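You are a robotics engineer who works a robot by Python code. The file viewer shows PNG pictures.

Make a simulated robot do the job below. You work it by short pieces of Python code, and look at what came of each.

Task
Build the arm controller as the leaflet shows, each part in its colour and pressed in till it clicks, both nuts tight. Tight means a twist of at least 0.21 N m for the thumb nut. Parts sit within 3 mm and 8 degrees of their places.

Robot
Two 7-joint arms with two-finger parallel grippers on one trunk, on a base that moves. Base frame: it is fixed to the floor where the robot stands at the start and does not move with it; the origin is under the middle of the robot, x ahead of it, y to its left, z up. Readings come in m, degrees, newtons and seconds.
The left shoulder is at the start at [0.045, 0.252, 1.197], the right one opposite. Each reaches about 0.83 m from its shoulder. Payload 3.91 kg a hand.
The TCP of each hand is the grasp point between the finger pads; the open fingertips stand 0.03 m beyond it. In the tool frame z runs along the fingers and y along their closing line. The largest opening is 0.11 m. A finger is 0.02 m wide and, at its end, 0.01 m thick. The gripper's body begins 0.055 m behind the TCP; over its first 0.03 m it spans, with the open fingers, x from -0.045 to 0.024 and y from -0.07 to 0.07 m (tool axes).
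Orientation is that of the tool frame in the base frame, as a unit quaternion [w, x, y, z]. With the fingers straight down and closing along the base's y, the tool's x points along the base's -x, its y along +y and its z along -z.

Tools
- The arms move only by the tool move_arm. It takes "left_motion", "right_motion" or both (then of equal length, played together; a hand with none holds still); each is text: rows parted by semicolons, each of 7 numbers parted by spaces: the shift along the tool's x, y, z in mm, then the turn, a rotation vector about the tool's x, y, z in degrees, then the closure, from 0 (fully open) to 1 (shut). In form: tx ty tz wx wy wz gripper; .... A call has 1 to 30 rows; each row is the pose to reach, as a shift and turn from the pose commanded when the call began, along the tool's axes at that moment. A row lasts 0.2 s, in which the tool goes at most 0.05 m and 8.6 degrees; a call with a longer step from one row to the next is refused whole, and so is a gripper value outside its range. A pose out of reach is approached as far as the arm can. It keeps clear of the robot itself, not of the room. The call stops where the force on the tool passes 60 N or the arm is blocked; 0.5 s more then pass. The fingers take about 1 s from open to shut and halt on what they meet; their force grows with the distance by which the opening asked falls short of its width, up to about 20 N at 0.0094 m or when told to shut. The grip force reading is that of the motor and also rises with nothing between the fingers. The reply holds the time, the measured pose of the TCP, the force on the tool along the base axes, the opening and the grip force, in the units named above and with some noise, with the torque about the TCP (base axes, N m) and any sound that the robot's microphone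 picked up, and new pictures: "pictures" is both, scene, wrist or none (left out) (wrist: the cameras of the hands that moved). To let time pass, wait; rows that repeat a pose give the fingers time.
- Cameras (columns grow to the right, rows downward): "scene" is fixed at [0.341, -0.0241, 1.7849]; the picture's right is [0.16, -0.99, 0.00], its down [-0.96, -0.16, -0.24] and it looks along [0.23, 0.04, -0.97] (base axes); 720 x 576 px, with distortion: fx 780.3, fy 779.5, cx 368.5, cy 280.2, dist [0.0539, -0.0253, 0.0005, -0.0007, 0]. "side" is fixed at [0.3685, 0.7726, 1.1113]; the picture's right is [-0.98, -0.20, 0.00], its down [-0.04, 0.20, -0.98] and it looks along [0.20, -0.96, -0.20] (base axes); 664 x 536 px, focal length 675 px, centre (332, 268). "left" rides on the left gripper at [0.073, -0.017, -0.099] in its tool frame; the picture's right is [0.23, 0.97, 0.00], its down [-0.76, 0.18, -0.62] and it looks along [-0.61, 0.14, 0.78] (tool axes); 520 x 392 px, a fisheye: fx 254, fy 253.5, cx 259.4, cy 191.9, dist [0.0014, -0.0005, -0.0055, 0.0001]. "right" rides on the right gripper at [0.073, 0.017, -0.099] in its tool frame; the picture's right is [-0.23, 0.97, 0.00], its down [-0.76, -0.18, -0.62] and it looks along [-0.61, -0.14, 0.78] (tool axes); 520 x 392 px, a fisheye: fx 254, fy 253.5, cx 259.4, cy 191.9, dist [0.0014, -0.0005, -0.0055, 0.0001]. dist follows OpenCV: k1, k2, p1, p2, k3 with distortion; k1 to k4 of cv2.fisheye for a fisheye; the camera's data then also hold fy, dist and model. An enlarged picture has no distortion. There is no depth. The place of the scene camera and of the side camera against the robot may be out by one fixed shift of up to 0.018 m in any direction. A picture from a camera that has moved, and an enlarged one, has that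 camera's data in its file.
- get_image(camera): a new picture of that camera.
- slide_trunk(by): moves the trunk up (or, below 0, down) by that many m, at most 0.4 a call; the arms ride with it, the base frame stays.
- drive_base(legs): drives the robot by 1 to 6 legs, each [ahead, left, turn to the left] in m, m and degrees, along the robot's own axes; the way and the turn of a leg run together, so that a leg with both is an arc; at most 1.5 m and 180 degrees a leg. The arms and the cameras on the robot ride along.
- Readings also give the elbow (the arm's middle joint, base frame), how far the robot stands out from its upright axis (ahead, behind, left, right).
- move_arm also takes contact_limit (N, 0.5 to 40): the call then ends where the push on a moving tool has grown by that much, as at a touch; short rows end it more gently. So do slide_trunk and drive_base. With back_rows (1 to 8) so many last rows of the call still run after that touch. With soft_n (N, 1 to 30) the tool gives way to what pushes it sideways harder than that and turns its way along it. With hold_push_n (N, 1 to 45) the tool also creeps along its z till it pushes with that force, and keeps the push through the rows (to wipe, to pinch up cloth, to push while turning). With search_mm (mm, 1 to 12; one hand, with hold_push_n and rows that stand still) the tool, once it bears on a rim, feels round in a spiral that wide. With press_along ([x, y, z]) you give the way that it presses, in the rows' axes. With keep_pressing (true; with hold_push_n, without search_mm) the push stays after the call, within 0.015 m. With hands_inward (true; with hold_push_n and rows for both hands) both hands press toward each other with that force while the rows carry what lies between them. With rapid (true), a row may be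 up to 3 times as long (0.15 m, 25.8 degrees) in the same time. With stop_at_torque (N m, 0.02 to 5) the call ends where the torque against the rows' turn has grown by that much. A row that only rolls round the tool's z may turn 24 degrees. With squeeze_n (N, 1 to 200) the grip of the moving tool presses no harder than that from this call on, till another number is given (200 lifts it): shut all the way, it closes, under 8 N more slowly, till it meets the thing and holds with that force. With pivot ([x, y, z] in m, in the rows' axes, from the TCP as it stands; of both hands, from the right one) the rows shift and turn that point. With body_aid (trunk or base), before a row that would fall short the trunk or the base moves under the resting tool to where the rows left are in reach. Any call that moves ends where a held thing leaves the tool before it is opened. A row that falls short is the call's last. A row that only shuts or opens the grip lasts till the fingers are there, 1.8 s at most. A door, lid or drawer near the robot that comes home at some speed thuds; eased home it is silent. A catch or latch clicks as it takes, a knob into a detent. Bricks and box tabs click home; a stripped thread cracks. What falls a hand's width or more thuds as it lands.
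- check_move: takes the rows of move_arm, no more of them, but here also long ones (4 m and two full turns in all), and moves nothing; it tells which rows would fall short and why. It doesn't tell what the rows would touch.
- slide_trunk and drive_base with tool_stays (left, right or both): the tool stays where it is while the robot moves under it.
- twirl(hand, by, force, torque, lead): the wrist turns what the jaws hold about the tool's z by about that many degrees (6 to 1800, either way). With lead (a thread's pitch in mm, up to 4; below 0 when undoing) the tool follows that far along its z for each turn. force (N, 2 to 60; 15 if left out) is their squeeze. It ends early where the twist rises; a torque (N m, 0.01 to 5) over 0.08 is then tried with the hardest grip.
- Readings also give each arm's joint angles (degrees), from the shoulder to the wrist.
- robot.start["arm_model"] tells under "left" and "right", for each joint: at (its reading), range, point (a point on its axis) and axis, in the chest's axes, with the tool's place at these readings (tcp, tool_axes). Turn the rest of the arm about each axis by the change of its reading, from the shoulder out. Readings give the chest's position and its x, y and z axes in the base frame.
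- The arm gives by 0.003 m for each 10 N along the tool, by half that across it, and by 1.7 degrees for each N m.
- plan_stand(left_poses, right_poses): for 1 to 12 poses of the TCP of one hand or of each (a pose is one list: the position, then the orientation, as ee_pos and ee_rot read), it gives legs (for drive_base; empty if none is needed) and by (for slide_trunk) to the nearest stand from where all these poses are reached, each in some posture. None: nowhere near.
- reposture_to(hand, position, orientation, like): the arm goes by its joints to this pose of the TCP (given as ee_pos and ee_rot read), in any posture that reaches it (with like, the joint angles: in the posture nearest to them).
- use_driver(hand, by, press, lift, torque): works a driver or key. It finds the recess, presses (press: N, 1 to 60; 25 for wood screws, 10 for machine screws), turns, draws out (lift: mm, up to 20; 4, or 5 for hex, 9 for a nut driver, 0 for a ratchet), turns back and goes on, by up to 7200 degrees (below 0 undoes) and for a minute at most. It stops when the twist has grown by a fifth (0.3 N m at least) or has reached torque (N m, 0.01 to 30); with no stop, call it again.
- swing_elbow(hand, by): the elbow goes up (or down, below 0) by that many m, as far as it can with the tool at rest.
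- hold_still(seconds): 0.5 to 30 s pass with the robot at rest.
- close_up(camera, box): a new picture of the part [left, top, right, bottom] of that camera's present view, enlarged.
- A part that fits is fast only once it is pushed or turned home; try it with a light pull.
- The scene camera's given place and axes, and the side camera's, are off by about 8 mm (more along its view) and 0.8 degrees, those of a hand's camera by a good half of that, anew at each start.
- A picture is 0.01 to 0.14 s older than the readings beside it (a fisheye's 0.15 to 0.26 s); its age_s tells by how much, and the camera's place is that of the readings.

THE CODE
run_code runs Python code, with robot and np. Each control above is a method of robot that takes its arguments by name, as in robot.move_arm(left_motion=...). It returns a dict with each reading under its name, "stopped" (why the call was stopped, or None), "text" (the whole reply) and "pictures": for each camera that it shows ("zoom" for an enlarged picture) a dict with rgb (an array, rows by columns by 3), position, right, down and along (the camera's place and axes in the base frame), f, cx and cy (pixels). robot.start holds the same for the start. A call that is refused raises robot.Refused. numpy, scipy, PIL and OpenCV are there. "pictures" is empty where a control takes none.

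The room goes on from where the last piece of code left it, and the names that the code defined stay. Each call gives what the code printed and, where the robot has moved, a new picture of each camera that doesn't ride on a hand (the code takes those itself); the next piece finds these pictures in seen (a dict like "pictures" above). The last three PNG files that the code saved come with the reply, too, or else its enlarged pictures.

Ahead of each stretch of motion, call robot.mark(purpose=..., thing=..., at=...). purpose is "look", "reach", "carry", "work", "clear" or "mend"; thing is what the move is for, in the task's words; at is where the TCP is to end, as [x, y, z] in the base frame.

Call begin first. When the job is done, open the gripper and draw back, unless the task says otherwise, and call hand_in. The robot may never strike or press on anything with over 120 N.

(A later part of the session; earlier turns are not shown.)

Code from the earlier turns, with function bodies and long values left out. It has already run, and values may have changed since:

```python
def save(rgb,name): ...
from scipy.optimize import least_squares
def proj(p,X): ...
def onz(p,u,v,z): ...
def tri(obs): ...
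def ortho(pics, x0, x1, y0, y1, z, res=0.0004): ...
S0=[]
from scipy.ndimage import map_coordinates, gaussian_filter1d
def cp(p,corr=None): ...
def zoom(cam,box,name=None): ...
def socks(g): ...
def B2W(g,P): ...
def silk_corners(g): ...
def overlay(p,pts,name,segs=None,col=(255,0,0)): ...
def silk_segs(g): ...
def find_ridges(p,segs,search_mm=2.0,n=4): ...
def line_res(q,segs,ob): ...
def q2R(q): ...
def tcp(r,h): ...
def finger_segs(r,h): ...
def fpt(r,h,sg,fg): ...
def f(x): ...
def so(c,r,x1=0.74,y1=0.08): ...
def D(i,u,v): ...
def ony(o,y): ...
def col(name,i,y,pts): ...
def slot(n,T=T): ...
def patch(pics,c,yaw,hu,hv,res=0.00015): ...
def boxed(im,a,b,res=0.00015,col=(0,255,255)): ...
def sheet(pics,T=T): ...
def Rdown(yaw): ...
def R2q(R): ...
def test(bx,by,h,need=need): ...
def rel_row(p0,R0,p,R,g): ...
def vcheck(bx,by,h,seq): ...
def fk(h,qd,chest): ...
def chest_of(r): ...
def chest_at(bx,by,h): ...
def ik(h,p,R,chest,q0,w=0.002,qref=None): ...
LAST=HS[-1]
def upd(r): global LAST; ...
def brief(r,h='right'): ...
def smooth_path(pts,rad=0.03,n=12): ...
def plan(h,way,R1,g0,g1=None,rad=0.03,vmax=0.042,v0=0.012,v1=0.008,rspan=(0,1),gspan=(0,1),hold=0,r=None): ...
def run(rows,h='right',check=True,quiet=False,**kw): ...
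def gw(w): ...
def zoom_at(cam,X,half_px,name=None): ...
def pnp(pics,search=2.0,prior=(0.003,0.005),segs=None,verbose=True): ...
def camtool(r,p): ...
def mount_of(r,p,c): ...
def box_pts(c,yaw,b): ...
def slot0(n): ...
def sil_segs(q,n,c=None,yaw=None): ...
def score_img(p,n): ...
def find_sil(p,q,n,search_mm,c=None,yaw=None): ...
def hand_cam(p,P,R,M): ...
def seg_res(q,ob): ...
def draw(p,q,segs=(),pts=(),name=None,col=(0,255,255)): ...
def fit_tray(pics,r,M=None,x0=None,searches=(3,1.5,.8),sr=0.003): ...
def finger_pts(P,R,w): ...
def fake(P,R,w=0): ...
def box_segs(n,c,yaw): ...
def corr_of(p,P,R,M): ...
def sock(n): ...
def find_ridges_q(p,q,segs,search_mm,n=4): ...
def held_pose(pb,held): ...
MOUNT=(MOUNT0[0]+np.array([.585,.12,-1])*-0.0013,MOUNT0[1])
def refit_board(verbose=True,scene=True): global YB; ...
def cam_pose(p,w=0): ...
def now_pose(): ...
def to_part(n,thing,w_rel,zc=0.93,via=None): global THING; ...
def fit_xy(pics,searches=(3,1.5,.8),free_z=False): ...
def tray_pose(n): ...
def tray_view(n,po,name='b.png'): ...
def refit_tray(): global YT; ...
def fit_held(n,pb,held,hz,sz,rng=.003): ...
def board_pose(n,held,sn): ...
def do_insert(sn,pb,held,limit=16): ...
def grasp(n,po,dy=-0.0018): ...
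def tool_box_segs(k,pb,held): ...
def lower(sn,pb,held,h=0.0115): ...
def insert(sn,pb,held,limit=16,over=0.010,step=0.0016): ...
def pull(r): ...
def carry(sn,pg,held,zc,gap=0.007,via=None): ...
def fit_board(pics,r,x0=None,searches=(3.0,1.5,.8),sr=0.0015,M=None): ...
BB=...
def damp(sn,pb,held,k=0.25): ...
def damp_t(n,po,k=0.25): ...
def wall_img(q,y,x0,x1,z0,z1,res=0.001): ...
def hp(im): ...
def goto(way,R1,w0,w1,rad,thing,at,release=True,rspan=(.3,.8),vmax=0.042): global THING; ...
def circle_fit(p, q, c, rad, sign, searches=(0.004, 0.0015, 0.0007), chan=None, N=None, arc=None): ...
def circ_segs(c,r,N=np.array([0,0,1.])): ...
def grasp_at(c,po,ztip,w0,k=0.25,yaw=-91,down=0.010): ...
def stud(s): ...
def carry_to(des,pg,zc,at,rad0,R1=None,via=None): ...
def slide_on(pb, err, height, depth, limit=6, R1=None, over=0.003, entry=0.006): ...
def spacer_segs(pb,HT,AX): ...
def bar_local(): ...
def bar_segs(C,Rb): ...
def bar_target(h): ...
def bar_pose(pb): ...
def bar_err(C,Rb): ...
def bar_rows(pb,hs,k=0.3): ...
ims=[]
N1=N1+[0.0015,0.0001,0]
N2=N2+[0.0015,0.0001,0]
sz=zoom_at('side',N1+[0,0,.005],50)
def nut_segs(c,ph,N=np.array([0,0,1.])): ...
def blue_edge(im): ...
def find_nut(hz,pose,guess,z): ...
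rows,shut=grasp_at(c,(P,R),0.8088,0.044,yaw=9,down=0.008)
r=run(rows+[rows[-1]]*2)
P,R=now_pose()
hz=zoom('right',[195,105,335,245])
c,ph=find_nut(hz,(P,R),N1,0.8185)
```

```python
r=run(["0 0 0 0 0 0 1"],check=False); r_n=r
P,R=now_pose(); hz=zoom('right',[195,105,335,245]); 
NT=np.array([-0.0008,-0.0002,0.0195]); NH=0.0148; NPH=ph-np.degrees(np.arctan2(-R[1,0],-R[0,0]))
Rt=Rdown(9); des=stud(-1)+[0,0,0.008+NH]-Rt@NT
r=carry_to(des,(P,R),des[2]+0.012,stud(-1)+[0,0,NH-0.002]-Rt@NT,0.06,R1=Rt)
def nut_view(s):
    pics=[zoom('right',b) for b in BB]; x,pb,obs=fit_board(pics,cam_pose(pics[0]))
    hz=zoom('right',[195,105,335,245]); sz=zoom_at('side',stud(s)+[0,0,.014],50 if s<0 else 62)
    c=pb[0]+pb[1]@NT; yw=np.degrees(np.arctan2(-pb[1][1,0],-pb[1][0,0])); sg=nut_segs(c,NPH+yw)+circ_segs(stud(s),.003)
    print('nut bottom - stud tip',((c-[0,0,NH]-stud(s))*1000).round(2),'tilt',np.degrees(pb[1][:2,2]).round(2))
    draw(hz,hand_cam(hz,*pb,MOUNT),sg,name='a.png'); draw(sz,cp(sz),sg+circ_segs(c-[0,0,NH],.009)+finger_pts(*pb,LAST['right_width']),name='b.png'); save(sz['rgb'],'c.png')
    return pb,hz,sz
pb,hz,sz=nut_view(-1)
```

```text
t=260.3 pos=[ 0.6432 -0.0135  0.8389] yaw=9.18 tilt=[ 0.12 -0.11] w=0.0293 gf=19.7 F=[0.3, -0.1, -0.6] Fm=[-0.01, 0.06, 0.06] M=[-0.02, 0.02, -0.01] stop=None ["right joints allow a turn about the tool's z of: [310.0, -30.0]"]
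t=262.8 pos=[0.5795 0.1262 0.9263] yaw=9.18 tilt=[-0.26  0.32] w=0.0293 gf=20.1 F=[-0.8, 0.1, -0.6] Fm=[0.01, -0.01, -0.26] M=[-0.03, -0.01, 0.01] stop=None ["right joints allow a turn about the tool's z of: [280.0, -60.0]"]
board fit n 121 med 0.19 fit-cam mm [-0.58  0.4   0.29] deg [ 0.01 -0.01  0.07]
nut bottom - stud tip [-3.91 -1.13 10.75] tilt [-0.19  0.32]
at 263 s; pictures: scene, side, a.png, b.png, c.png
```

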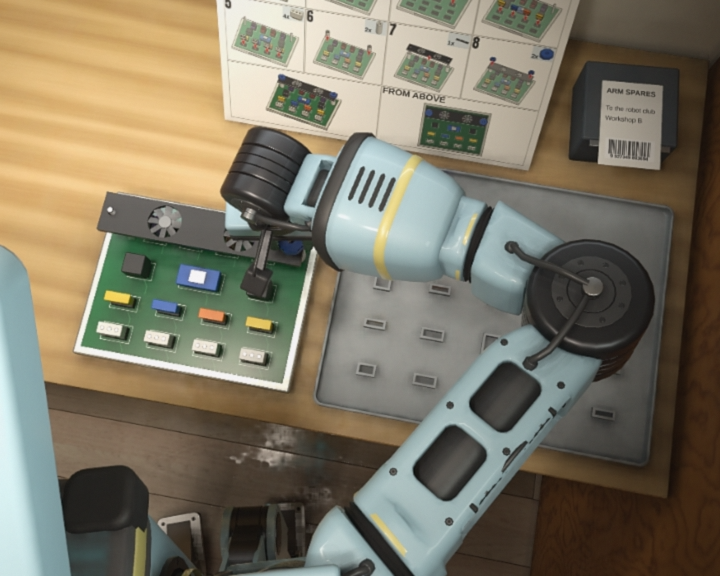

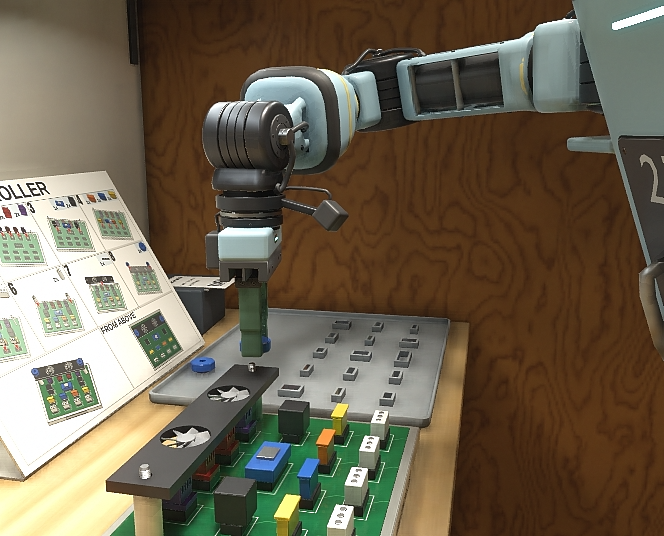

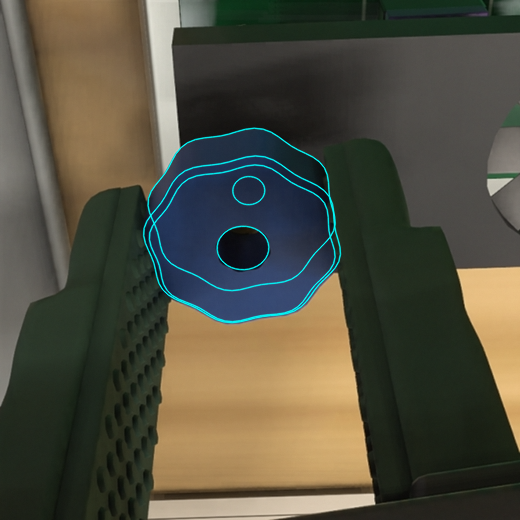

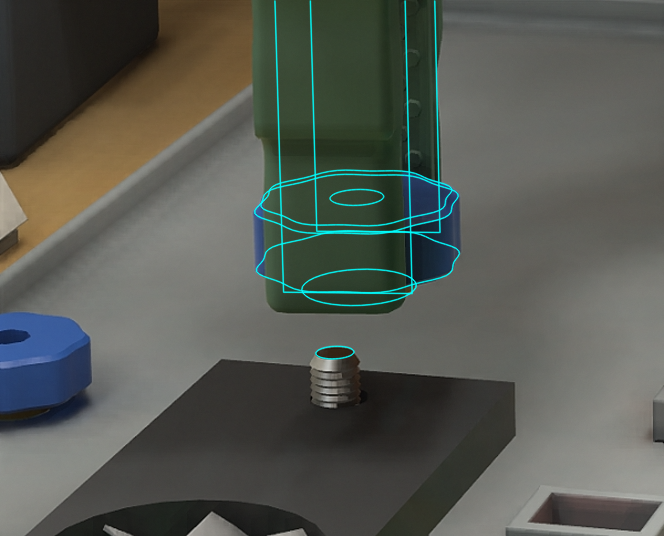

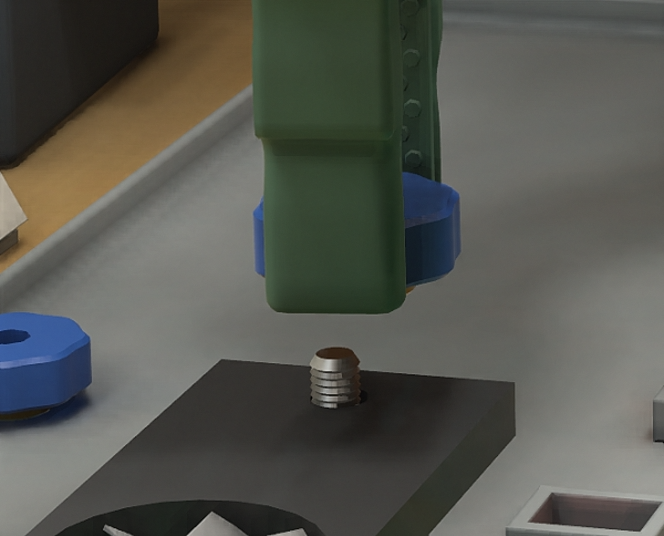

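```python
def nut_rows(s,pb,hs,k,yaw):
    Rt=Rdown(yaw); d0=stud(s)+[0,0,NH]-Rt@NT; e=pb[0]+pb[1]@NT-stud(s); e[2]=0
    return [rel_row(pb[0]-k*e,pb[1],d0+[0,0,h],Rt,1.0) for h in hs]
r=run(nut_rows(-1,pb,[0.008,0.005,0.003,0.003,0.003,0.003],0.3,9),check=False)
pb,hz,sz=nut_view(-1)
```

```text
t=264.1 pos=[0.585  0.1275 0.9161] yaw=8.83 tilt=[ 0.01 -0.11] w=0.0293 gf=19.7 F=[0.3, -0.1, 0.0] Fm=[0.21, 0.05, 0.21] M=[0.01, 0.02, 0.01] stop=None ["right joints allow a turn about the tool's z of: [280.0, -60.0]"]
board fit n 115 med 0.2 fit-cam mm [-2.2  -1.44  0.26] deg [ 0.01  0.02 -0.04]
nut bottom - stud tip [ 1.14 -0.26  1.  ] tilt [-0.12 -0.12]
at 264 s; pictures: scene, side, a.png, b.png, c.png
```

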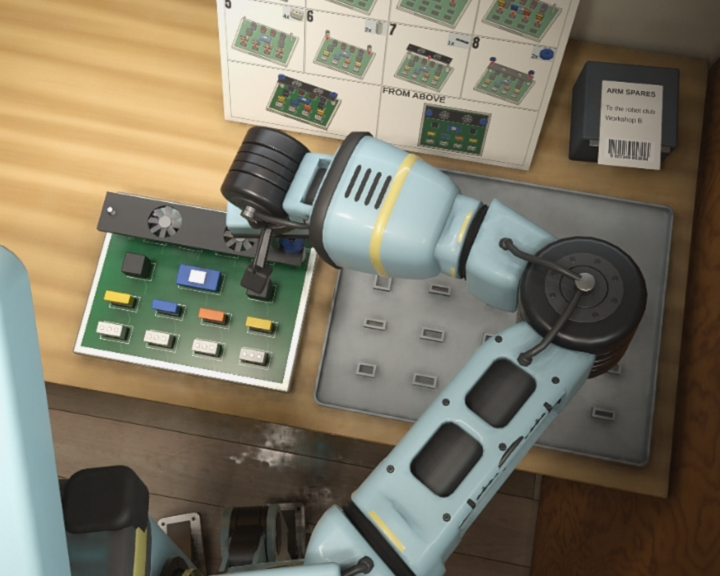

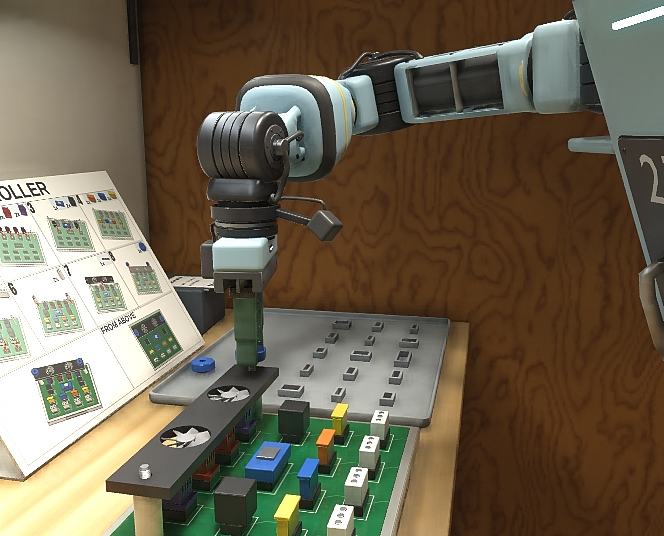

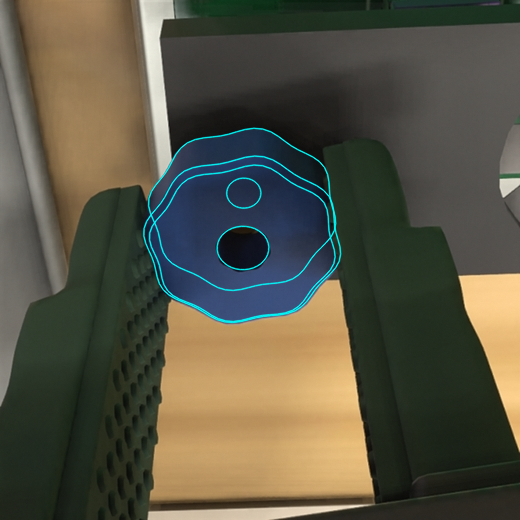

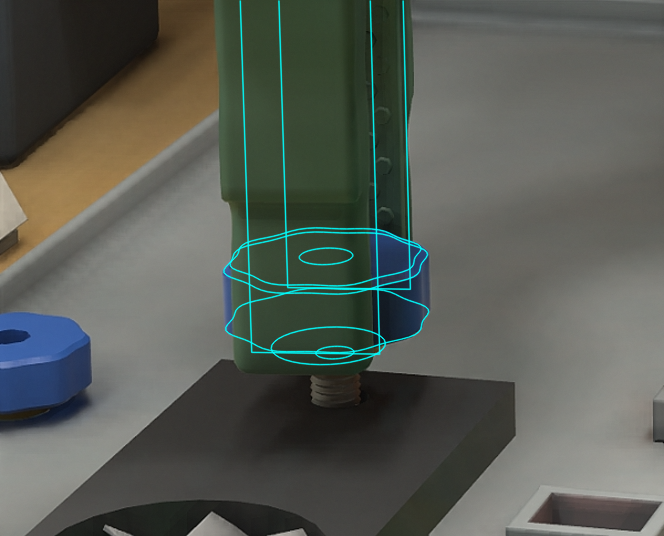

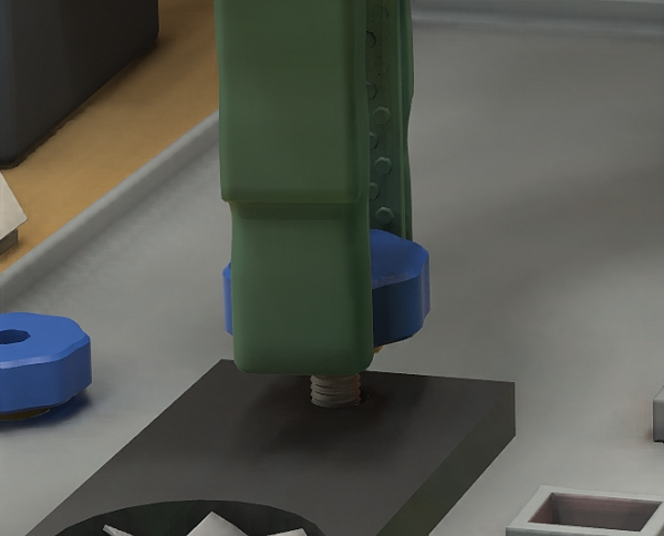

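```python
robot.mark(purpose='work',thing='thumb nut',at=[float(v) for v in stud(-1)+[0,0,NH-0.0078+0.0195]])
z0=LAST['right_ee_pos'][2]
r=run(nut_rows(-1,pb,[0.0003,-0.0007,-0.0017,-0.0027,-0.0037,-0.0047,-0.0057,-0.0067],0.4,9),check=False,contact_limit=4)
pb,hz,sz=nut_view(-1)
```

```text
t=265.6 pos=[0.5848 0.1278 0.9144] yaw=9.18 tilt=[ 0.48 -0.19] w=0.0293 gf=20.0 F=[0.5, 0.0, 0.1] Fm=None M=[-0.02, 0.01, -0.02] stop=stopped in row 5 (right hand): the force on the tool changed by as much as was asked; the commanded pose now lies on the row's line, as far along as the tool got ["right joints allow a turn about the tool's z of: [280.0, -60.0]", "stopped in row 5 (right hand): the force on the tool changed by as much as was asked; the commanded pose now lies on the row's line, as far along as the tool got"]
board fit n 113 med 0.19 fit-cam mm [-1.91 -1.36  1.37] deg [ 0.02 -0.01 -0.03]
nut bottom - stud tip [ 0.15  0.11 -2.31] tilt [ 0.29 -0.08]
at 266 s; pictures: scene, side, a.png, b.png, c.png
```

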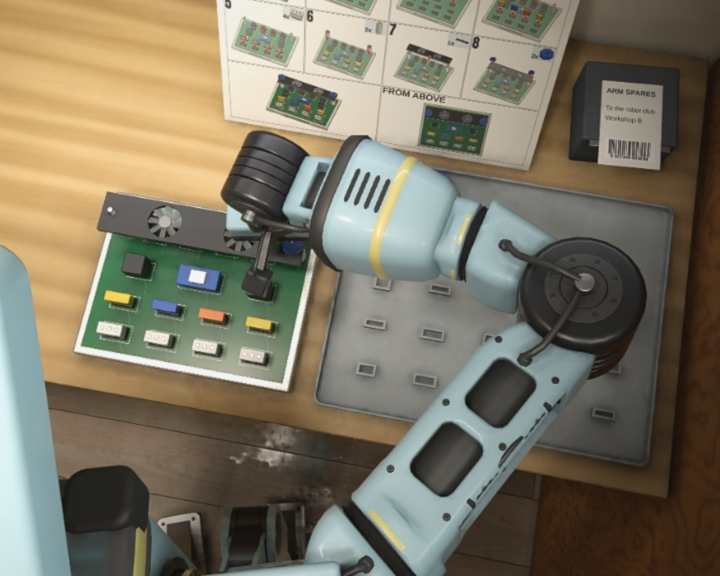

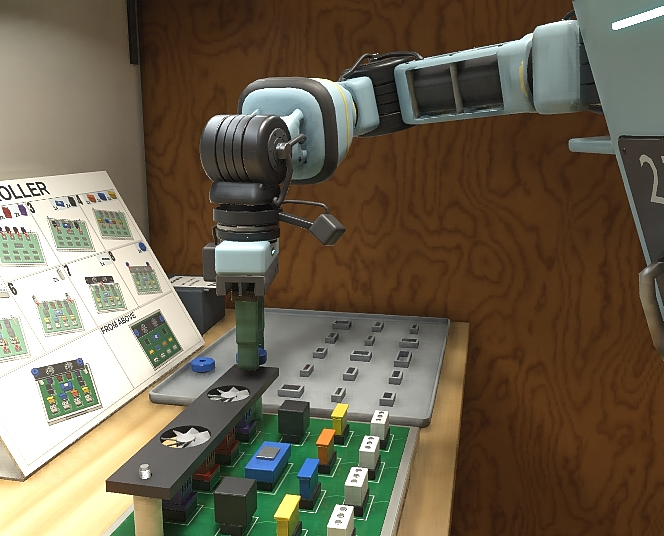

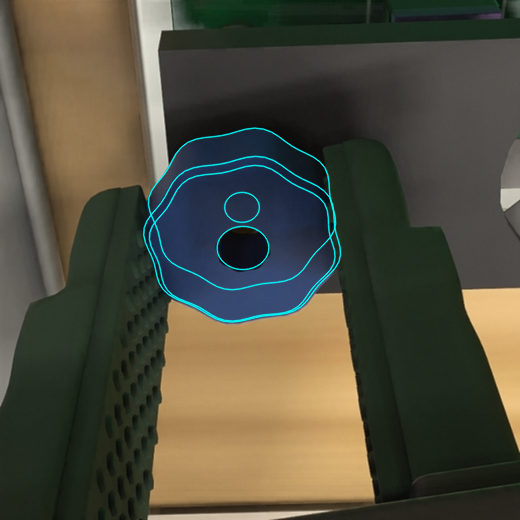

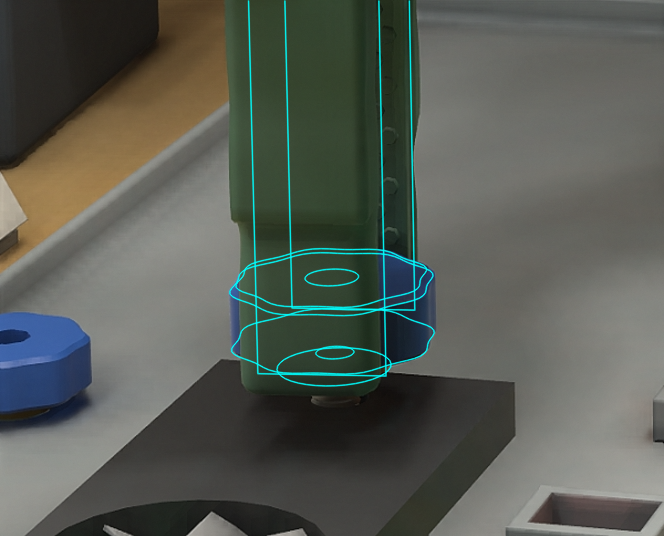

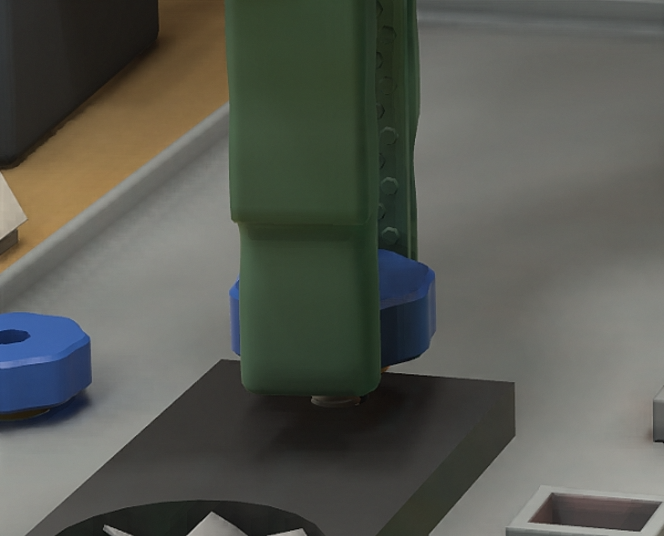

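```python
def first_turn(deg,piv,push=4,tq=0.15,n=15):
    rows=[f"0 0 0 0 0 {deg*(k+1)/n:.1f} 1" for k in range(n)]
    print(robot.check_move(right_motion=";".join(rows))['text'])
    return run(rows,check=False,hold_push_n=push,stop_at_torque=tq,pivot=piv)
zs0=pb[0][2]
sz0=zoom('side',[225,335,281,380])
r=first_turn(270,[-0.0006,-0.0002,0.0]); print(r['right_joint angles'])
sz1=zoom('side',[225,335,281,380]); save(np.hstack([sz0['rgb'],sz1['rgb']]),'a.png')
```

```text
every row is in reach
t=269.2 pos=[0.5846 0.1272 0.9127] yaw=99.24 tilt=[-0.03  0.32] w=0.0293 gf=20.0 F=[-1.6, -1.4, 2.0] Fm=None M=[0.0, 0.03, 0.0] stop=None ["right joints allow a turn about the tool's z of: [20.0, -330.0]"]
[86.9, 53.7, -76.5, 114.7, -105.1, 90.2, 155.2]
at 269 s; pictures: scene, side, a.png
```

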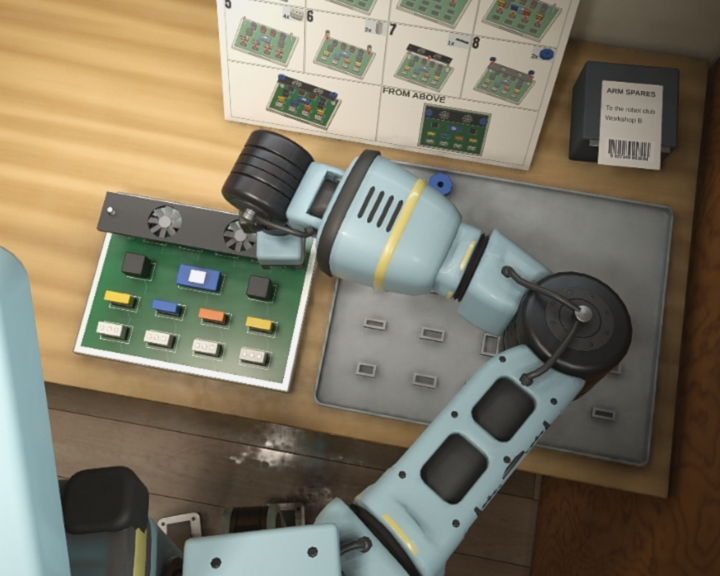

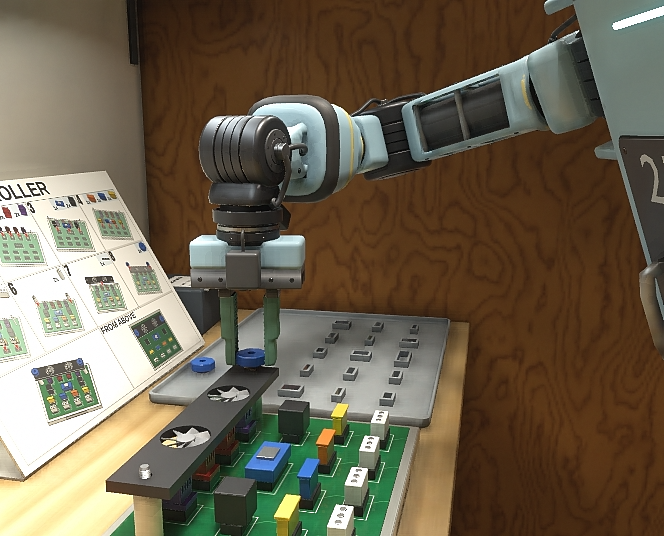

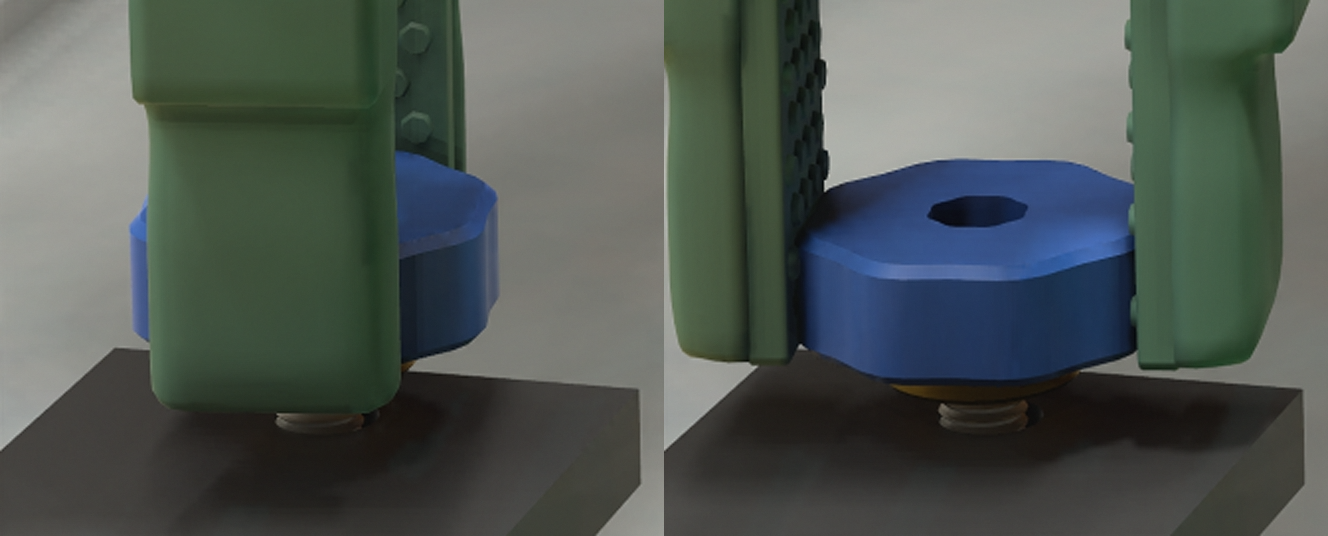

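```python
print('nut top',ony((cp(sz1),314,211),stud(-1)[1]),'stud',stud(-1))
r=upd(robot.twirl(hand='right',by=1800,force=12,torque=0.30,lead=1.25)); brief(r); print(r['right_joint angles'],r['chest position'])
sz1=zoom('side',[225,335,281,380],'a.png'); refit_board()
```

```text
nut top [0.5842 0.1273 0.8935] stud [0.5841 0.1273 0.882 ]
t=336.1 pos=[0.585  0.1277 0.9084] yaw=98.28 tilt=[-0.14 -0.34] w=0.0454 gf=0.1 F=[-0.1, 0.0, -0.3] Fm=[-0.16, 0.22, -0.09] M=[0.01, -0.01, -0.01] stop=None ['fingers rolled: 1080.0', 'strokes: 7']
[59.8, 42.4, -41.4, 114.4, -120.1, 110.8, 147.5] [0.1277, 0.2653, 1.1987]
board 0.5218 0.2438 -1.38 n 162 med 0.38
at 336 s; pictures: scene, side, a.png
```

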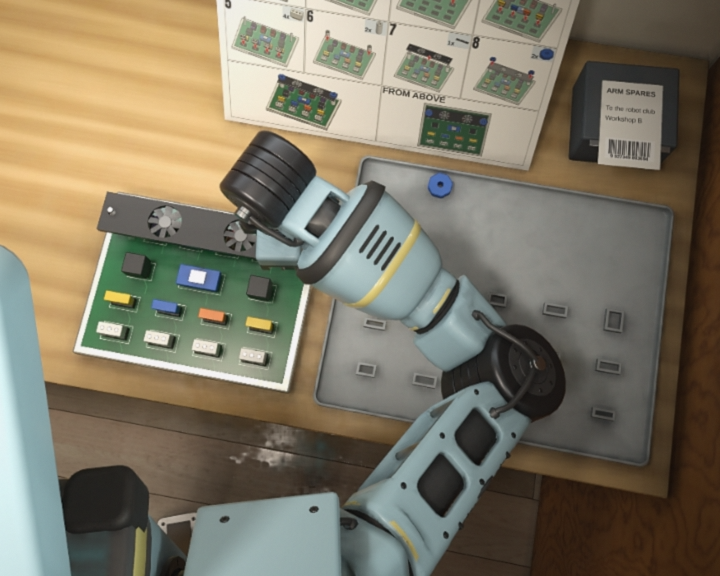

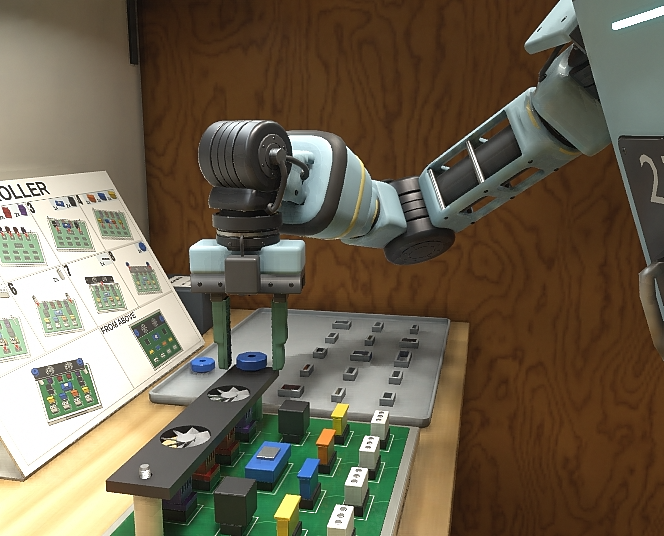

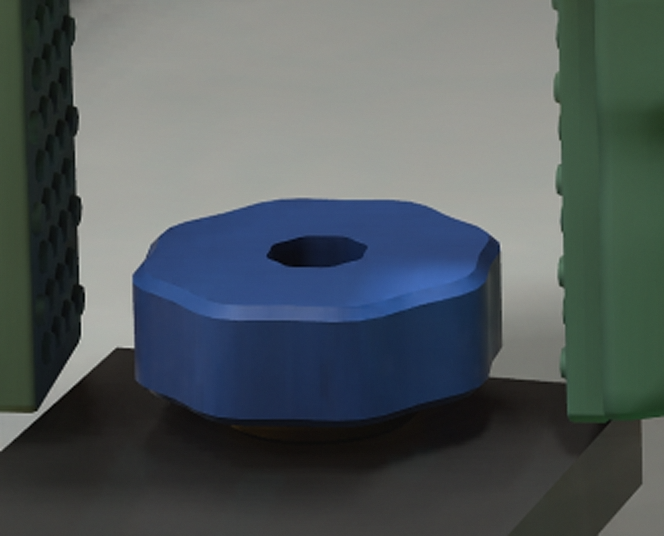

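```python
print('nut top',ony((cp(sz1),317,251),stud(-1)[1]),r['right_elbow'])
r=upd(robot.twirl(hand='right',by=720,force=12,torque=0.30,lead=1.25)); brief(r); print(r['text'].split('\n')[-4:]); print(r['right_joint angles'],r['right_elbow'])
sz1=zoom('side',[225,335,281,380],'a.png'); refit_board()
```

```text
nut top [0.584  0.1273 0.8898] [0.4402, -0.1287, 1.004]
t=357.9 pos=[0.5851 0.1274 0.9079] yaw=-153.87 tilt=[0.53 0.24] w=0.046 gf=0.1 F=[0.2, 0.5, -0.7] Fm=[-0.1, 0.09, 0.15] M=[-0.01, 0.0, 0.01] stop=the twist at the wrist rose to the torque asked for ['fingers rolled: 117.0', 'strokes: 3', 'stopped: the twist at the wrist rose to the torque asked for']
['chest axes: [[0.9025, 0.2445, -0.3544], [-0.2615, 0.9652, 0.0], [0.3421, 0.0927, 0.9351]]', 'fingers rolled: 117.0', 'strokes: 3', 'stopped: the twist at the wrist rose to the torque asked for']
[69.0, 48.9, -54.6, 114.9, -113.7, 101.3, 44.1] [0.4538, -0.15, 1.0468]
board 0.5218 0.2437 -1.42 n 166 med 0.38
at 358 s; pictures: scene, side, a.png
```

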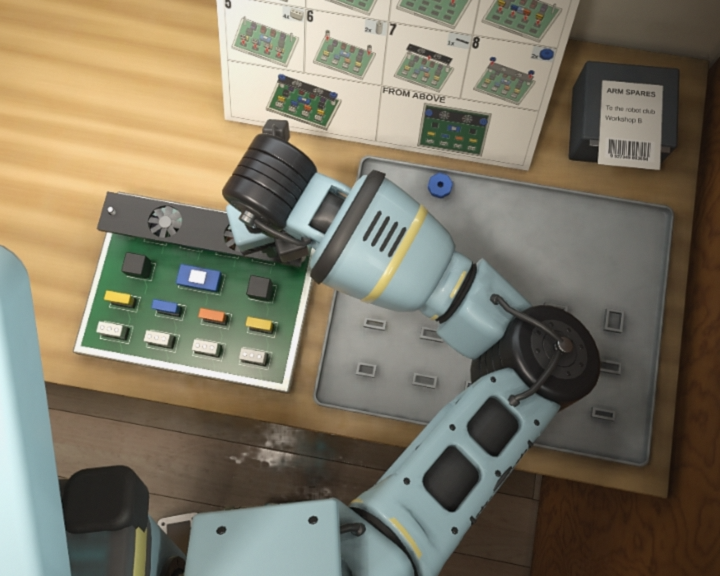

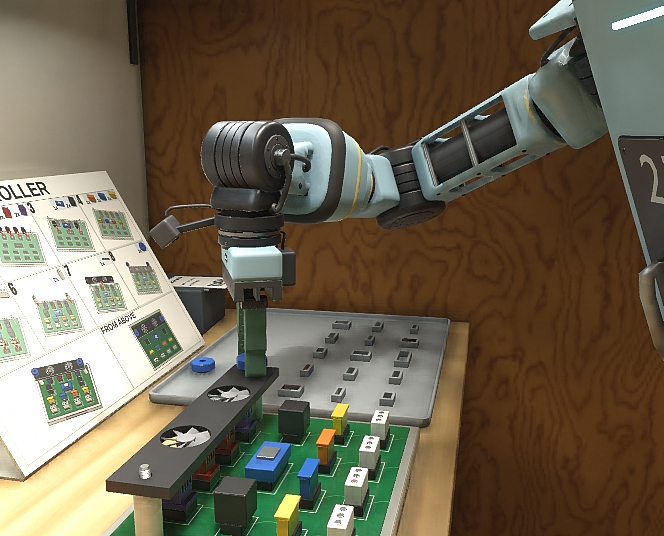

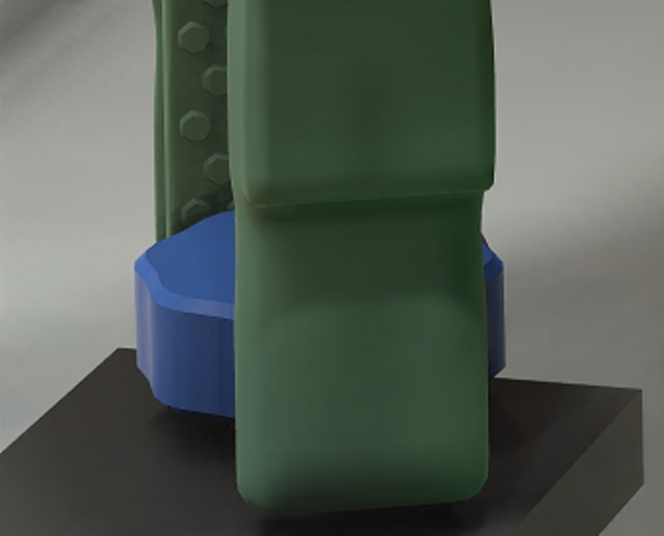

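```python
def measure_twist():
    r=run(["0 0 0 0 0 0 1","0 0 0 0 0 1 1","0 0 0 0 0 2 1","0 0 0 0 0 3 1","0 0 0 0 0 3 1","0 0 0 0 0 3 1"],check=False)
    ms=[r['right_moment'][2]]+[upd(robot.hold_still(seconds=0.5))['right_moment'][2] for i in range(2)]
    print('twist about z',ms); return r
r=measure_twist()
sz1=zoom('side',[225,335,281,380],'a.png')
```

```text
t=359.5 pos=[0.584  0.1276 0.907 ] yaw=-156.21 tilt=[0.49 0.45] w=0.0296 gf=20.1 F=[0.0, 0.4, 0.4] Fm=[0.53, -0.14, -0.2] M=[-0.26, -0.03, 0.32] stop=None ["right joints allow a turn about the tool's z of: [130.0, -220.0]"]
twist about z [0.32, 0.27, 0.23]
at 361 s; pictures: scene, side, a.png
```

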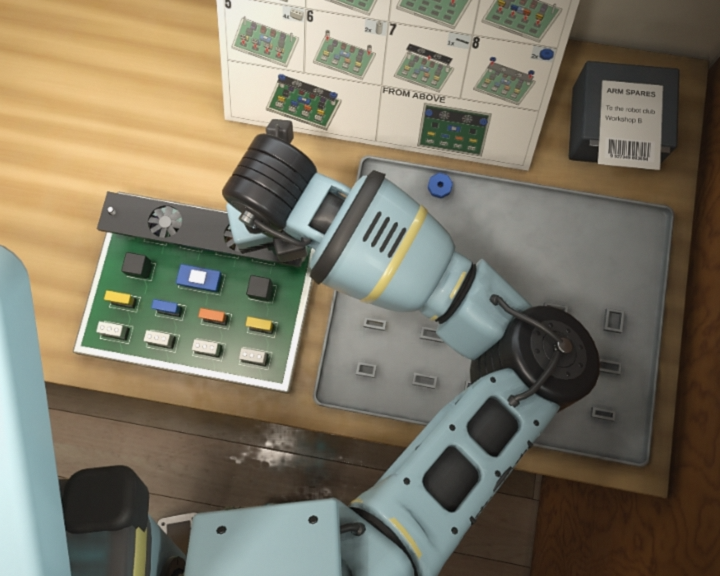

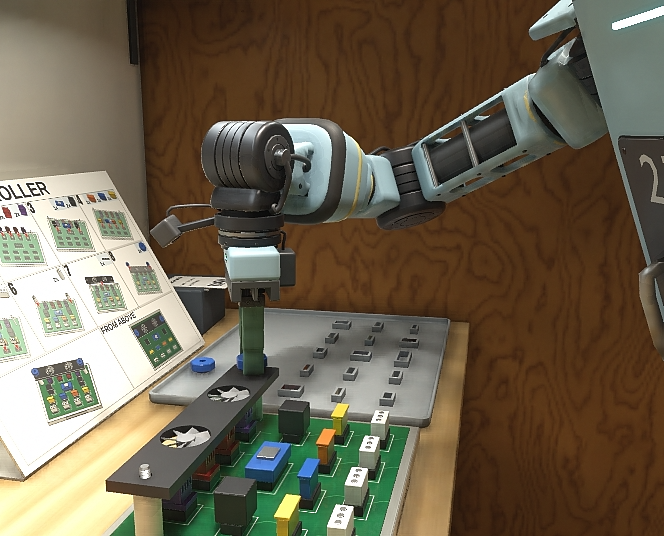

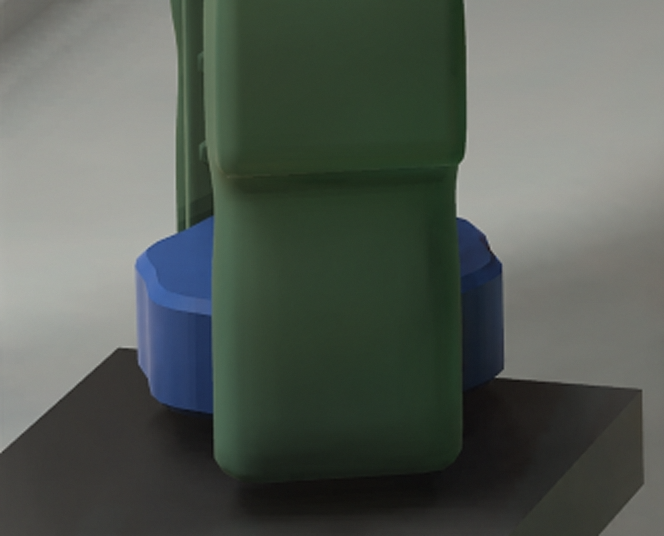

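```python
ps=zoom('scene',[410,160,470,208]); print('nut 2 by scene',onz(cp(ps),*proj(cp(ps),N2)[0],0.8185)); draw(ps,cp(ps),nut_segs(N2,14.5),name='c.png')
r=goto([[0,0,0.945],[0.65,0.04,0.94],[N2[0],N2[1],0.90],[N2[0],N2[1],0.862]],Rdown(-8),0.044,0.044,[0.014,0.05,0.025],'thumb nut',[N2[0],N2[1],0.8385],rspan=(.13,.9))
print(r['right_joint angles'],r['right_elbow'])
hz=zoom('right',[190,80,340,230]); sz=zoom_at('side',N2+[0,0,.005],50)
P,R=now_pose(); draw(sz,cp(sz),finger_pts(P,R,r['right_width'])+nut_segs(N2,14.5),name='b.png')
c,ph=find_nut(hz,(P,R),N2,0.8185); draw(hz,hand_cam(hz,P,R,MOUNT),nut_segs(c,ph),name='a.png');
```

```text
nut 2 by scene [ 0.7113 -0.0418  0.8185]
t=366.8 pos=[ 0.7113 -0.0434  0.8626] yaw=-7.80 tilt=[-0.12 -0.11] w=0.0438 gf=0.0 F=[1.0, -0.4, -0.8] Fm=[0.13, 0.08, 0.06] M=[-0.02, -0.02, 0.01] stop=None ["right joints allow a turn about the tool's z of: [340.0, -30.0]"]
[76.5, 59.1, -63.9, 81.5, -106.0, 83.7, -137.7] [0.4463, -0.1906, 1.092]
nut [ 0.714  -0.0412  0.8185] phase 14.5 n 43 med 0.43 in tool [-1.22  0.65 42.6 ]
at 367 s; pictures: scene, side, c.png, b.png, a.png
```

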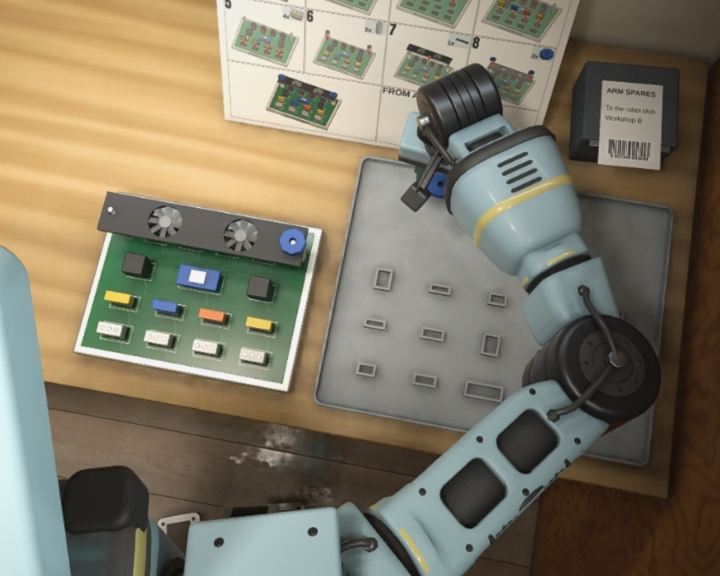

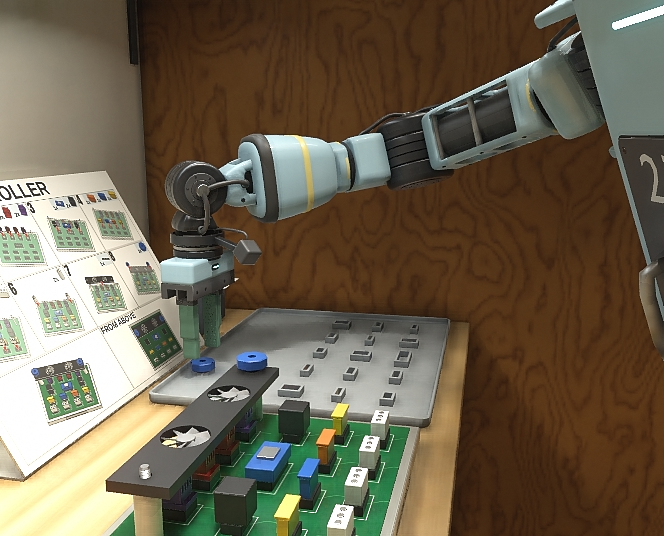

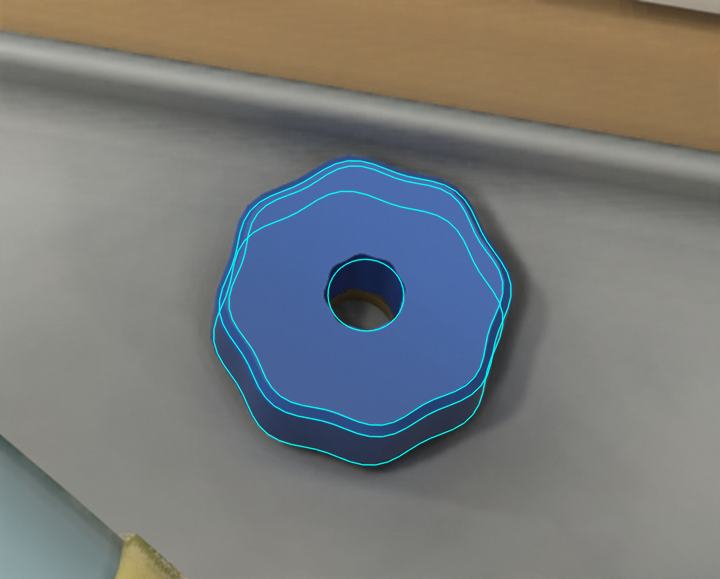

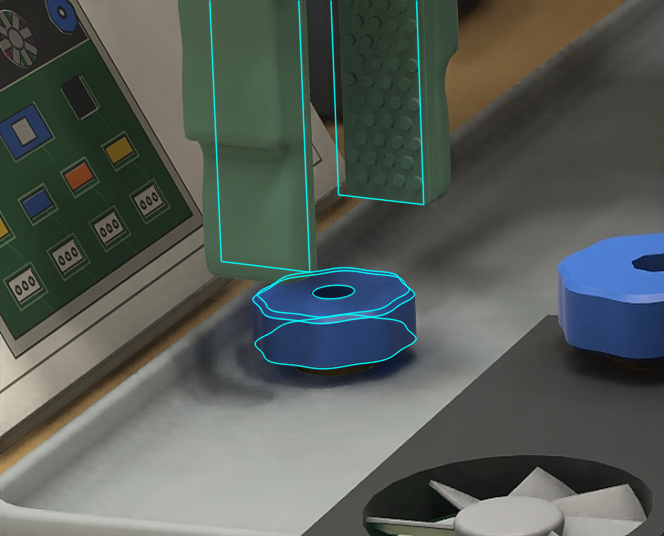

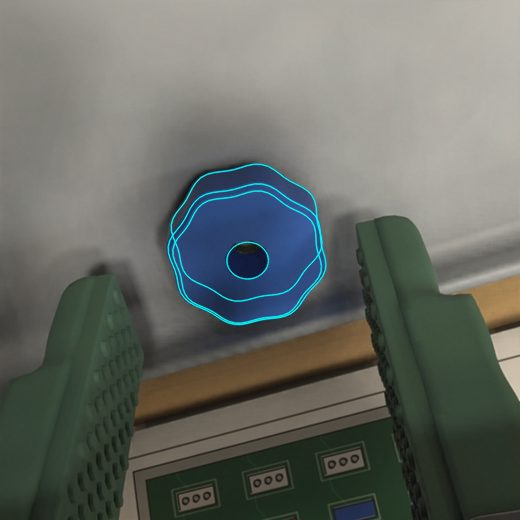

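```python
rows,shut=grasp_at(c,(P,R),0.8088,0.044,yaw=-8,down=0.008,k=0.35)
r=run(rows+[rows[-1]]*2)
P,R=now_pose(); hz=zoom('right',[195,105,335,245]); sz=zoom_at('side',N2+[0,0,.005],50)
c,ph=find_nut(hz,(P,R),N2,0.8185); draw(hz,hand_cam(hz,P,R,MOUNT),nut_segs(c,ph),name='a.png')
draw(sz,cp(sz),finger_pts(P+(N2+[.0003,.0002,0]-c),R,r['right_width'])+nut_segs(N2+[.0003,.0002,0],14.5),name='b.png');
```

```text
t=367.9 pos=[ 0.7117 -0.0432  0.839 ] yaw=-7.80 tilt=[-0.12 -0.11] w=0.0438 gf=0.2 F=[0.2, -0.1, 0.5] Fm=[0.45, 0.2, -0.21] M=[0.0, 0.02, 0.01] stop=None ["right joints allow a turn about the tool's z of: [340.0, -30.0]"]
nut [ 0.7124 -0.0413  0.8185] phase 14.3 n 43 med 0.71 in tool [-0.1   1.05 21.11]
at 368 s; pictures: scene, side, a.png, b.png
```

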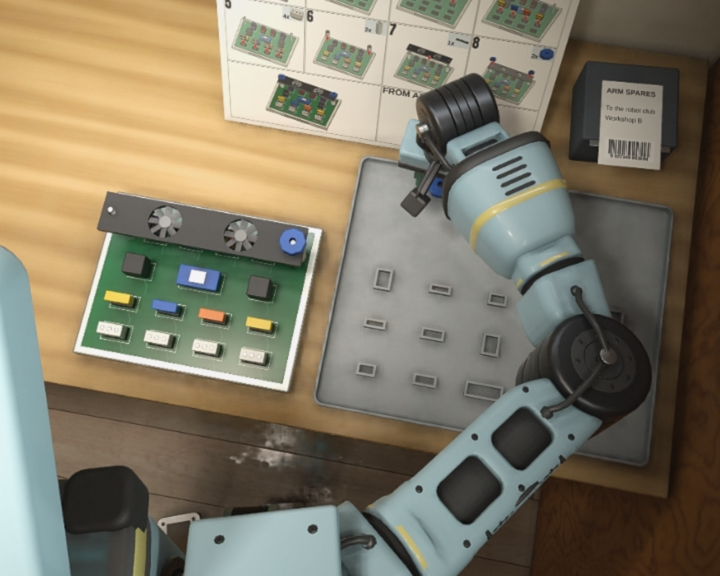

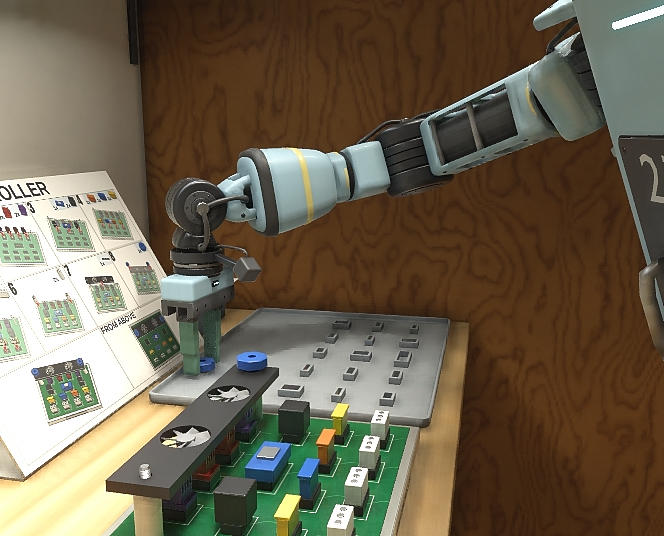

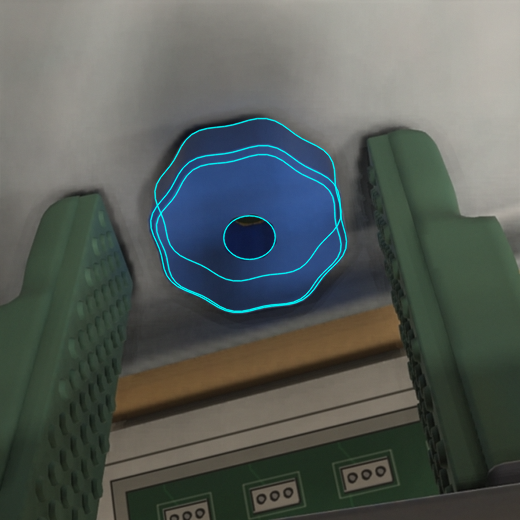

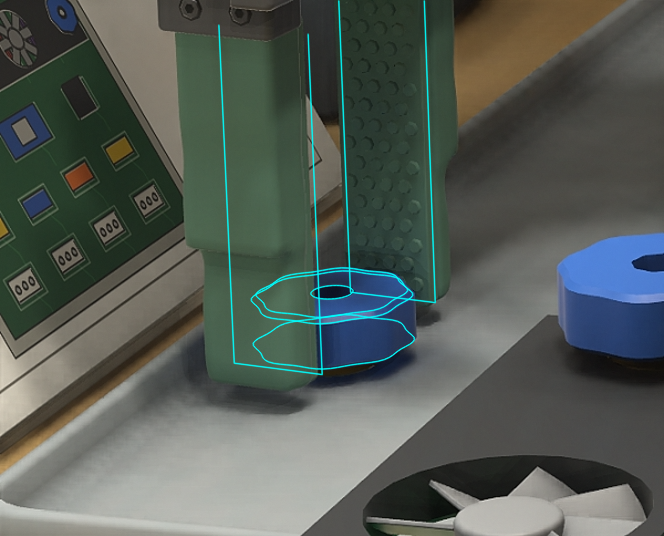

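```python
r=run(["0 0 0 0 0 0 1"],check=False)
P,R=now_pose(); NT=np.array([0.0001,-0.0002,0.0208]); NPH=ph-np.degrees(np.arctan2(-R[1,0],-R[0,0]))
assert 0.027<r['right_width']<0.033
Rt=Rdown(20); des=stud(1)+[0,0,0.008+NH]-Rt@NT
r=carry_to(des,(P,R),des[2]+0.014,stud(1)+[0,0,NH-0.002]-Rt@NT,0.07,R1=Rt); print(r['right_joint angles'],r['right_elbow'])
pb,hz,sz=nut_view(1)
```

```text
t=368.7 pos=[ 0.712  -0.0436  0.8389] yaw=-8.26 tilt=[-0.12 -0.11] w=0.0293 gf=19.7 F=[-0.6, 0.9, 0.7] Fm=[0.03, 0.1, -0.01] M=[-0.01, -0.01, -0.02] stop=None ["right joints allow a turn about the tool's z of: [340.0, -30.0]"]
t=372.6 pos=[0.5892 0.3572 0.924 ] yaw=20.15 tilt=[ 0.15 -0.21] w=0.0293 gf=20.2 F=[0.6, -0.6, 0.1] Fm=[-0.15, -0.09, -0.36] M=[0.01, -0.01, -0.02] stop=None ["right joints allow a turn about the tool's z of: [300.0, -50.0]"]
[89.8, 14.1, -74.8, 86.6, -111.2, 98.2, -116.8] [0.5231, 0.0575, 1.0798]
board fit n 130 med 0.23 fit-cam mm [-1.75 -2.31  0.5 ] deg [ 0.03  0.   -0.04]
nut bottom - stud tip [-2.9  -0.13  6.07] tilt [ 0.18 -0.12]
at 373 s; pictures: scene, side, a.png, b.png, c.png
```

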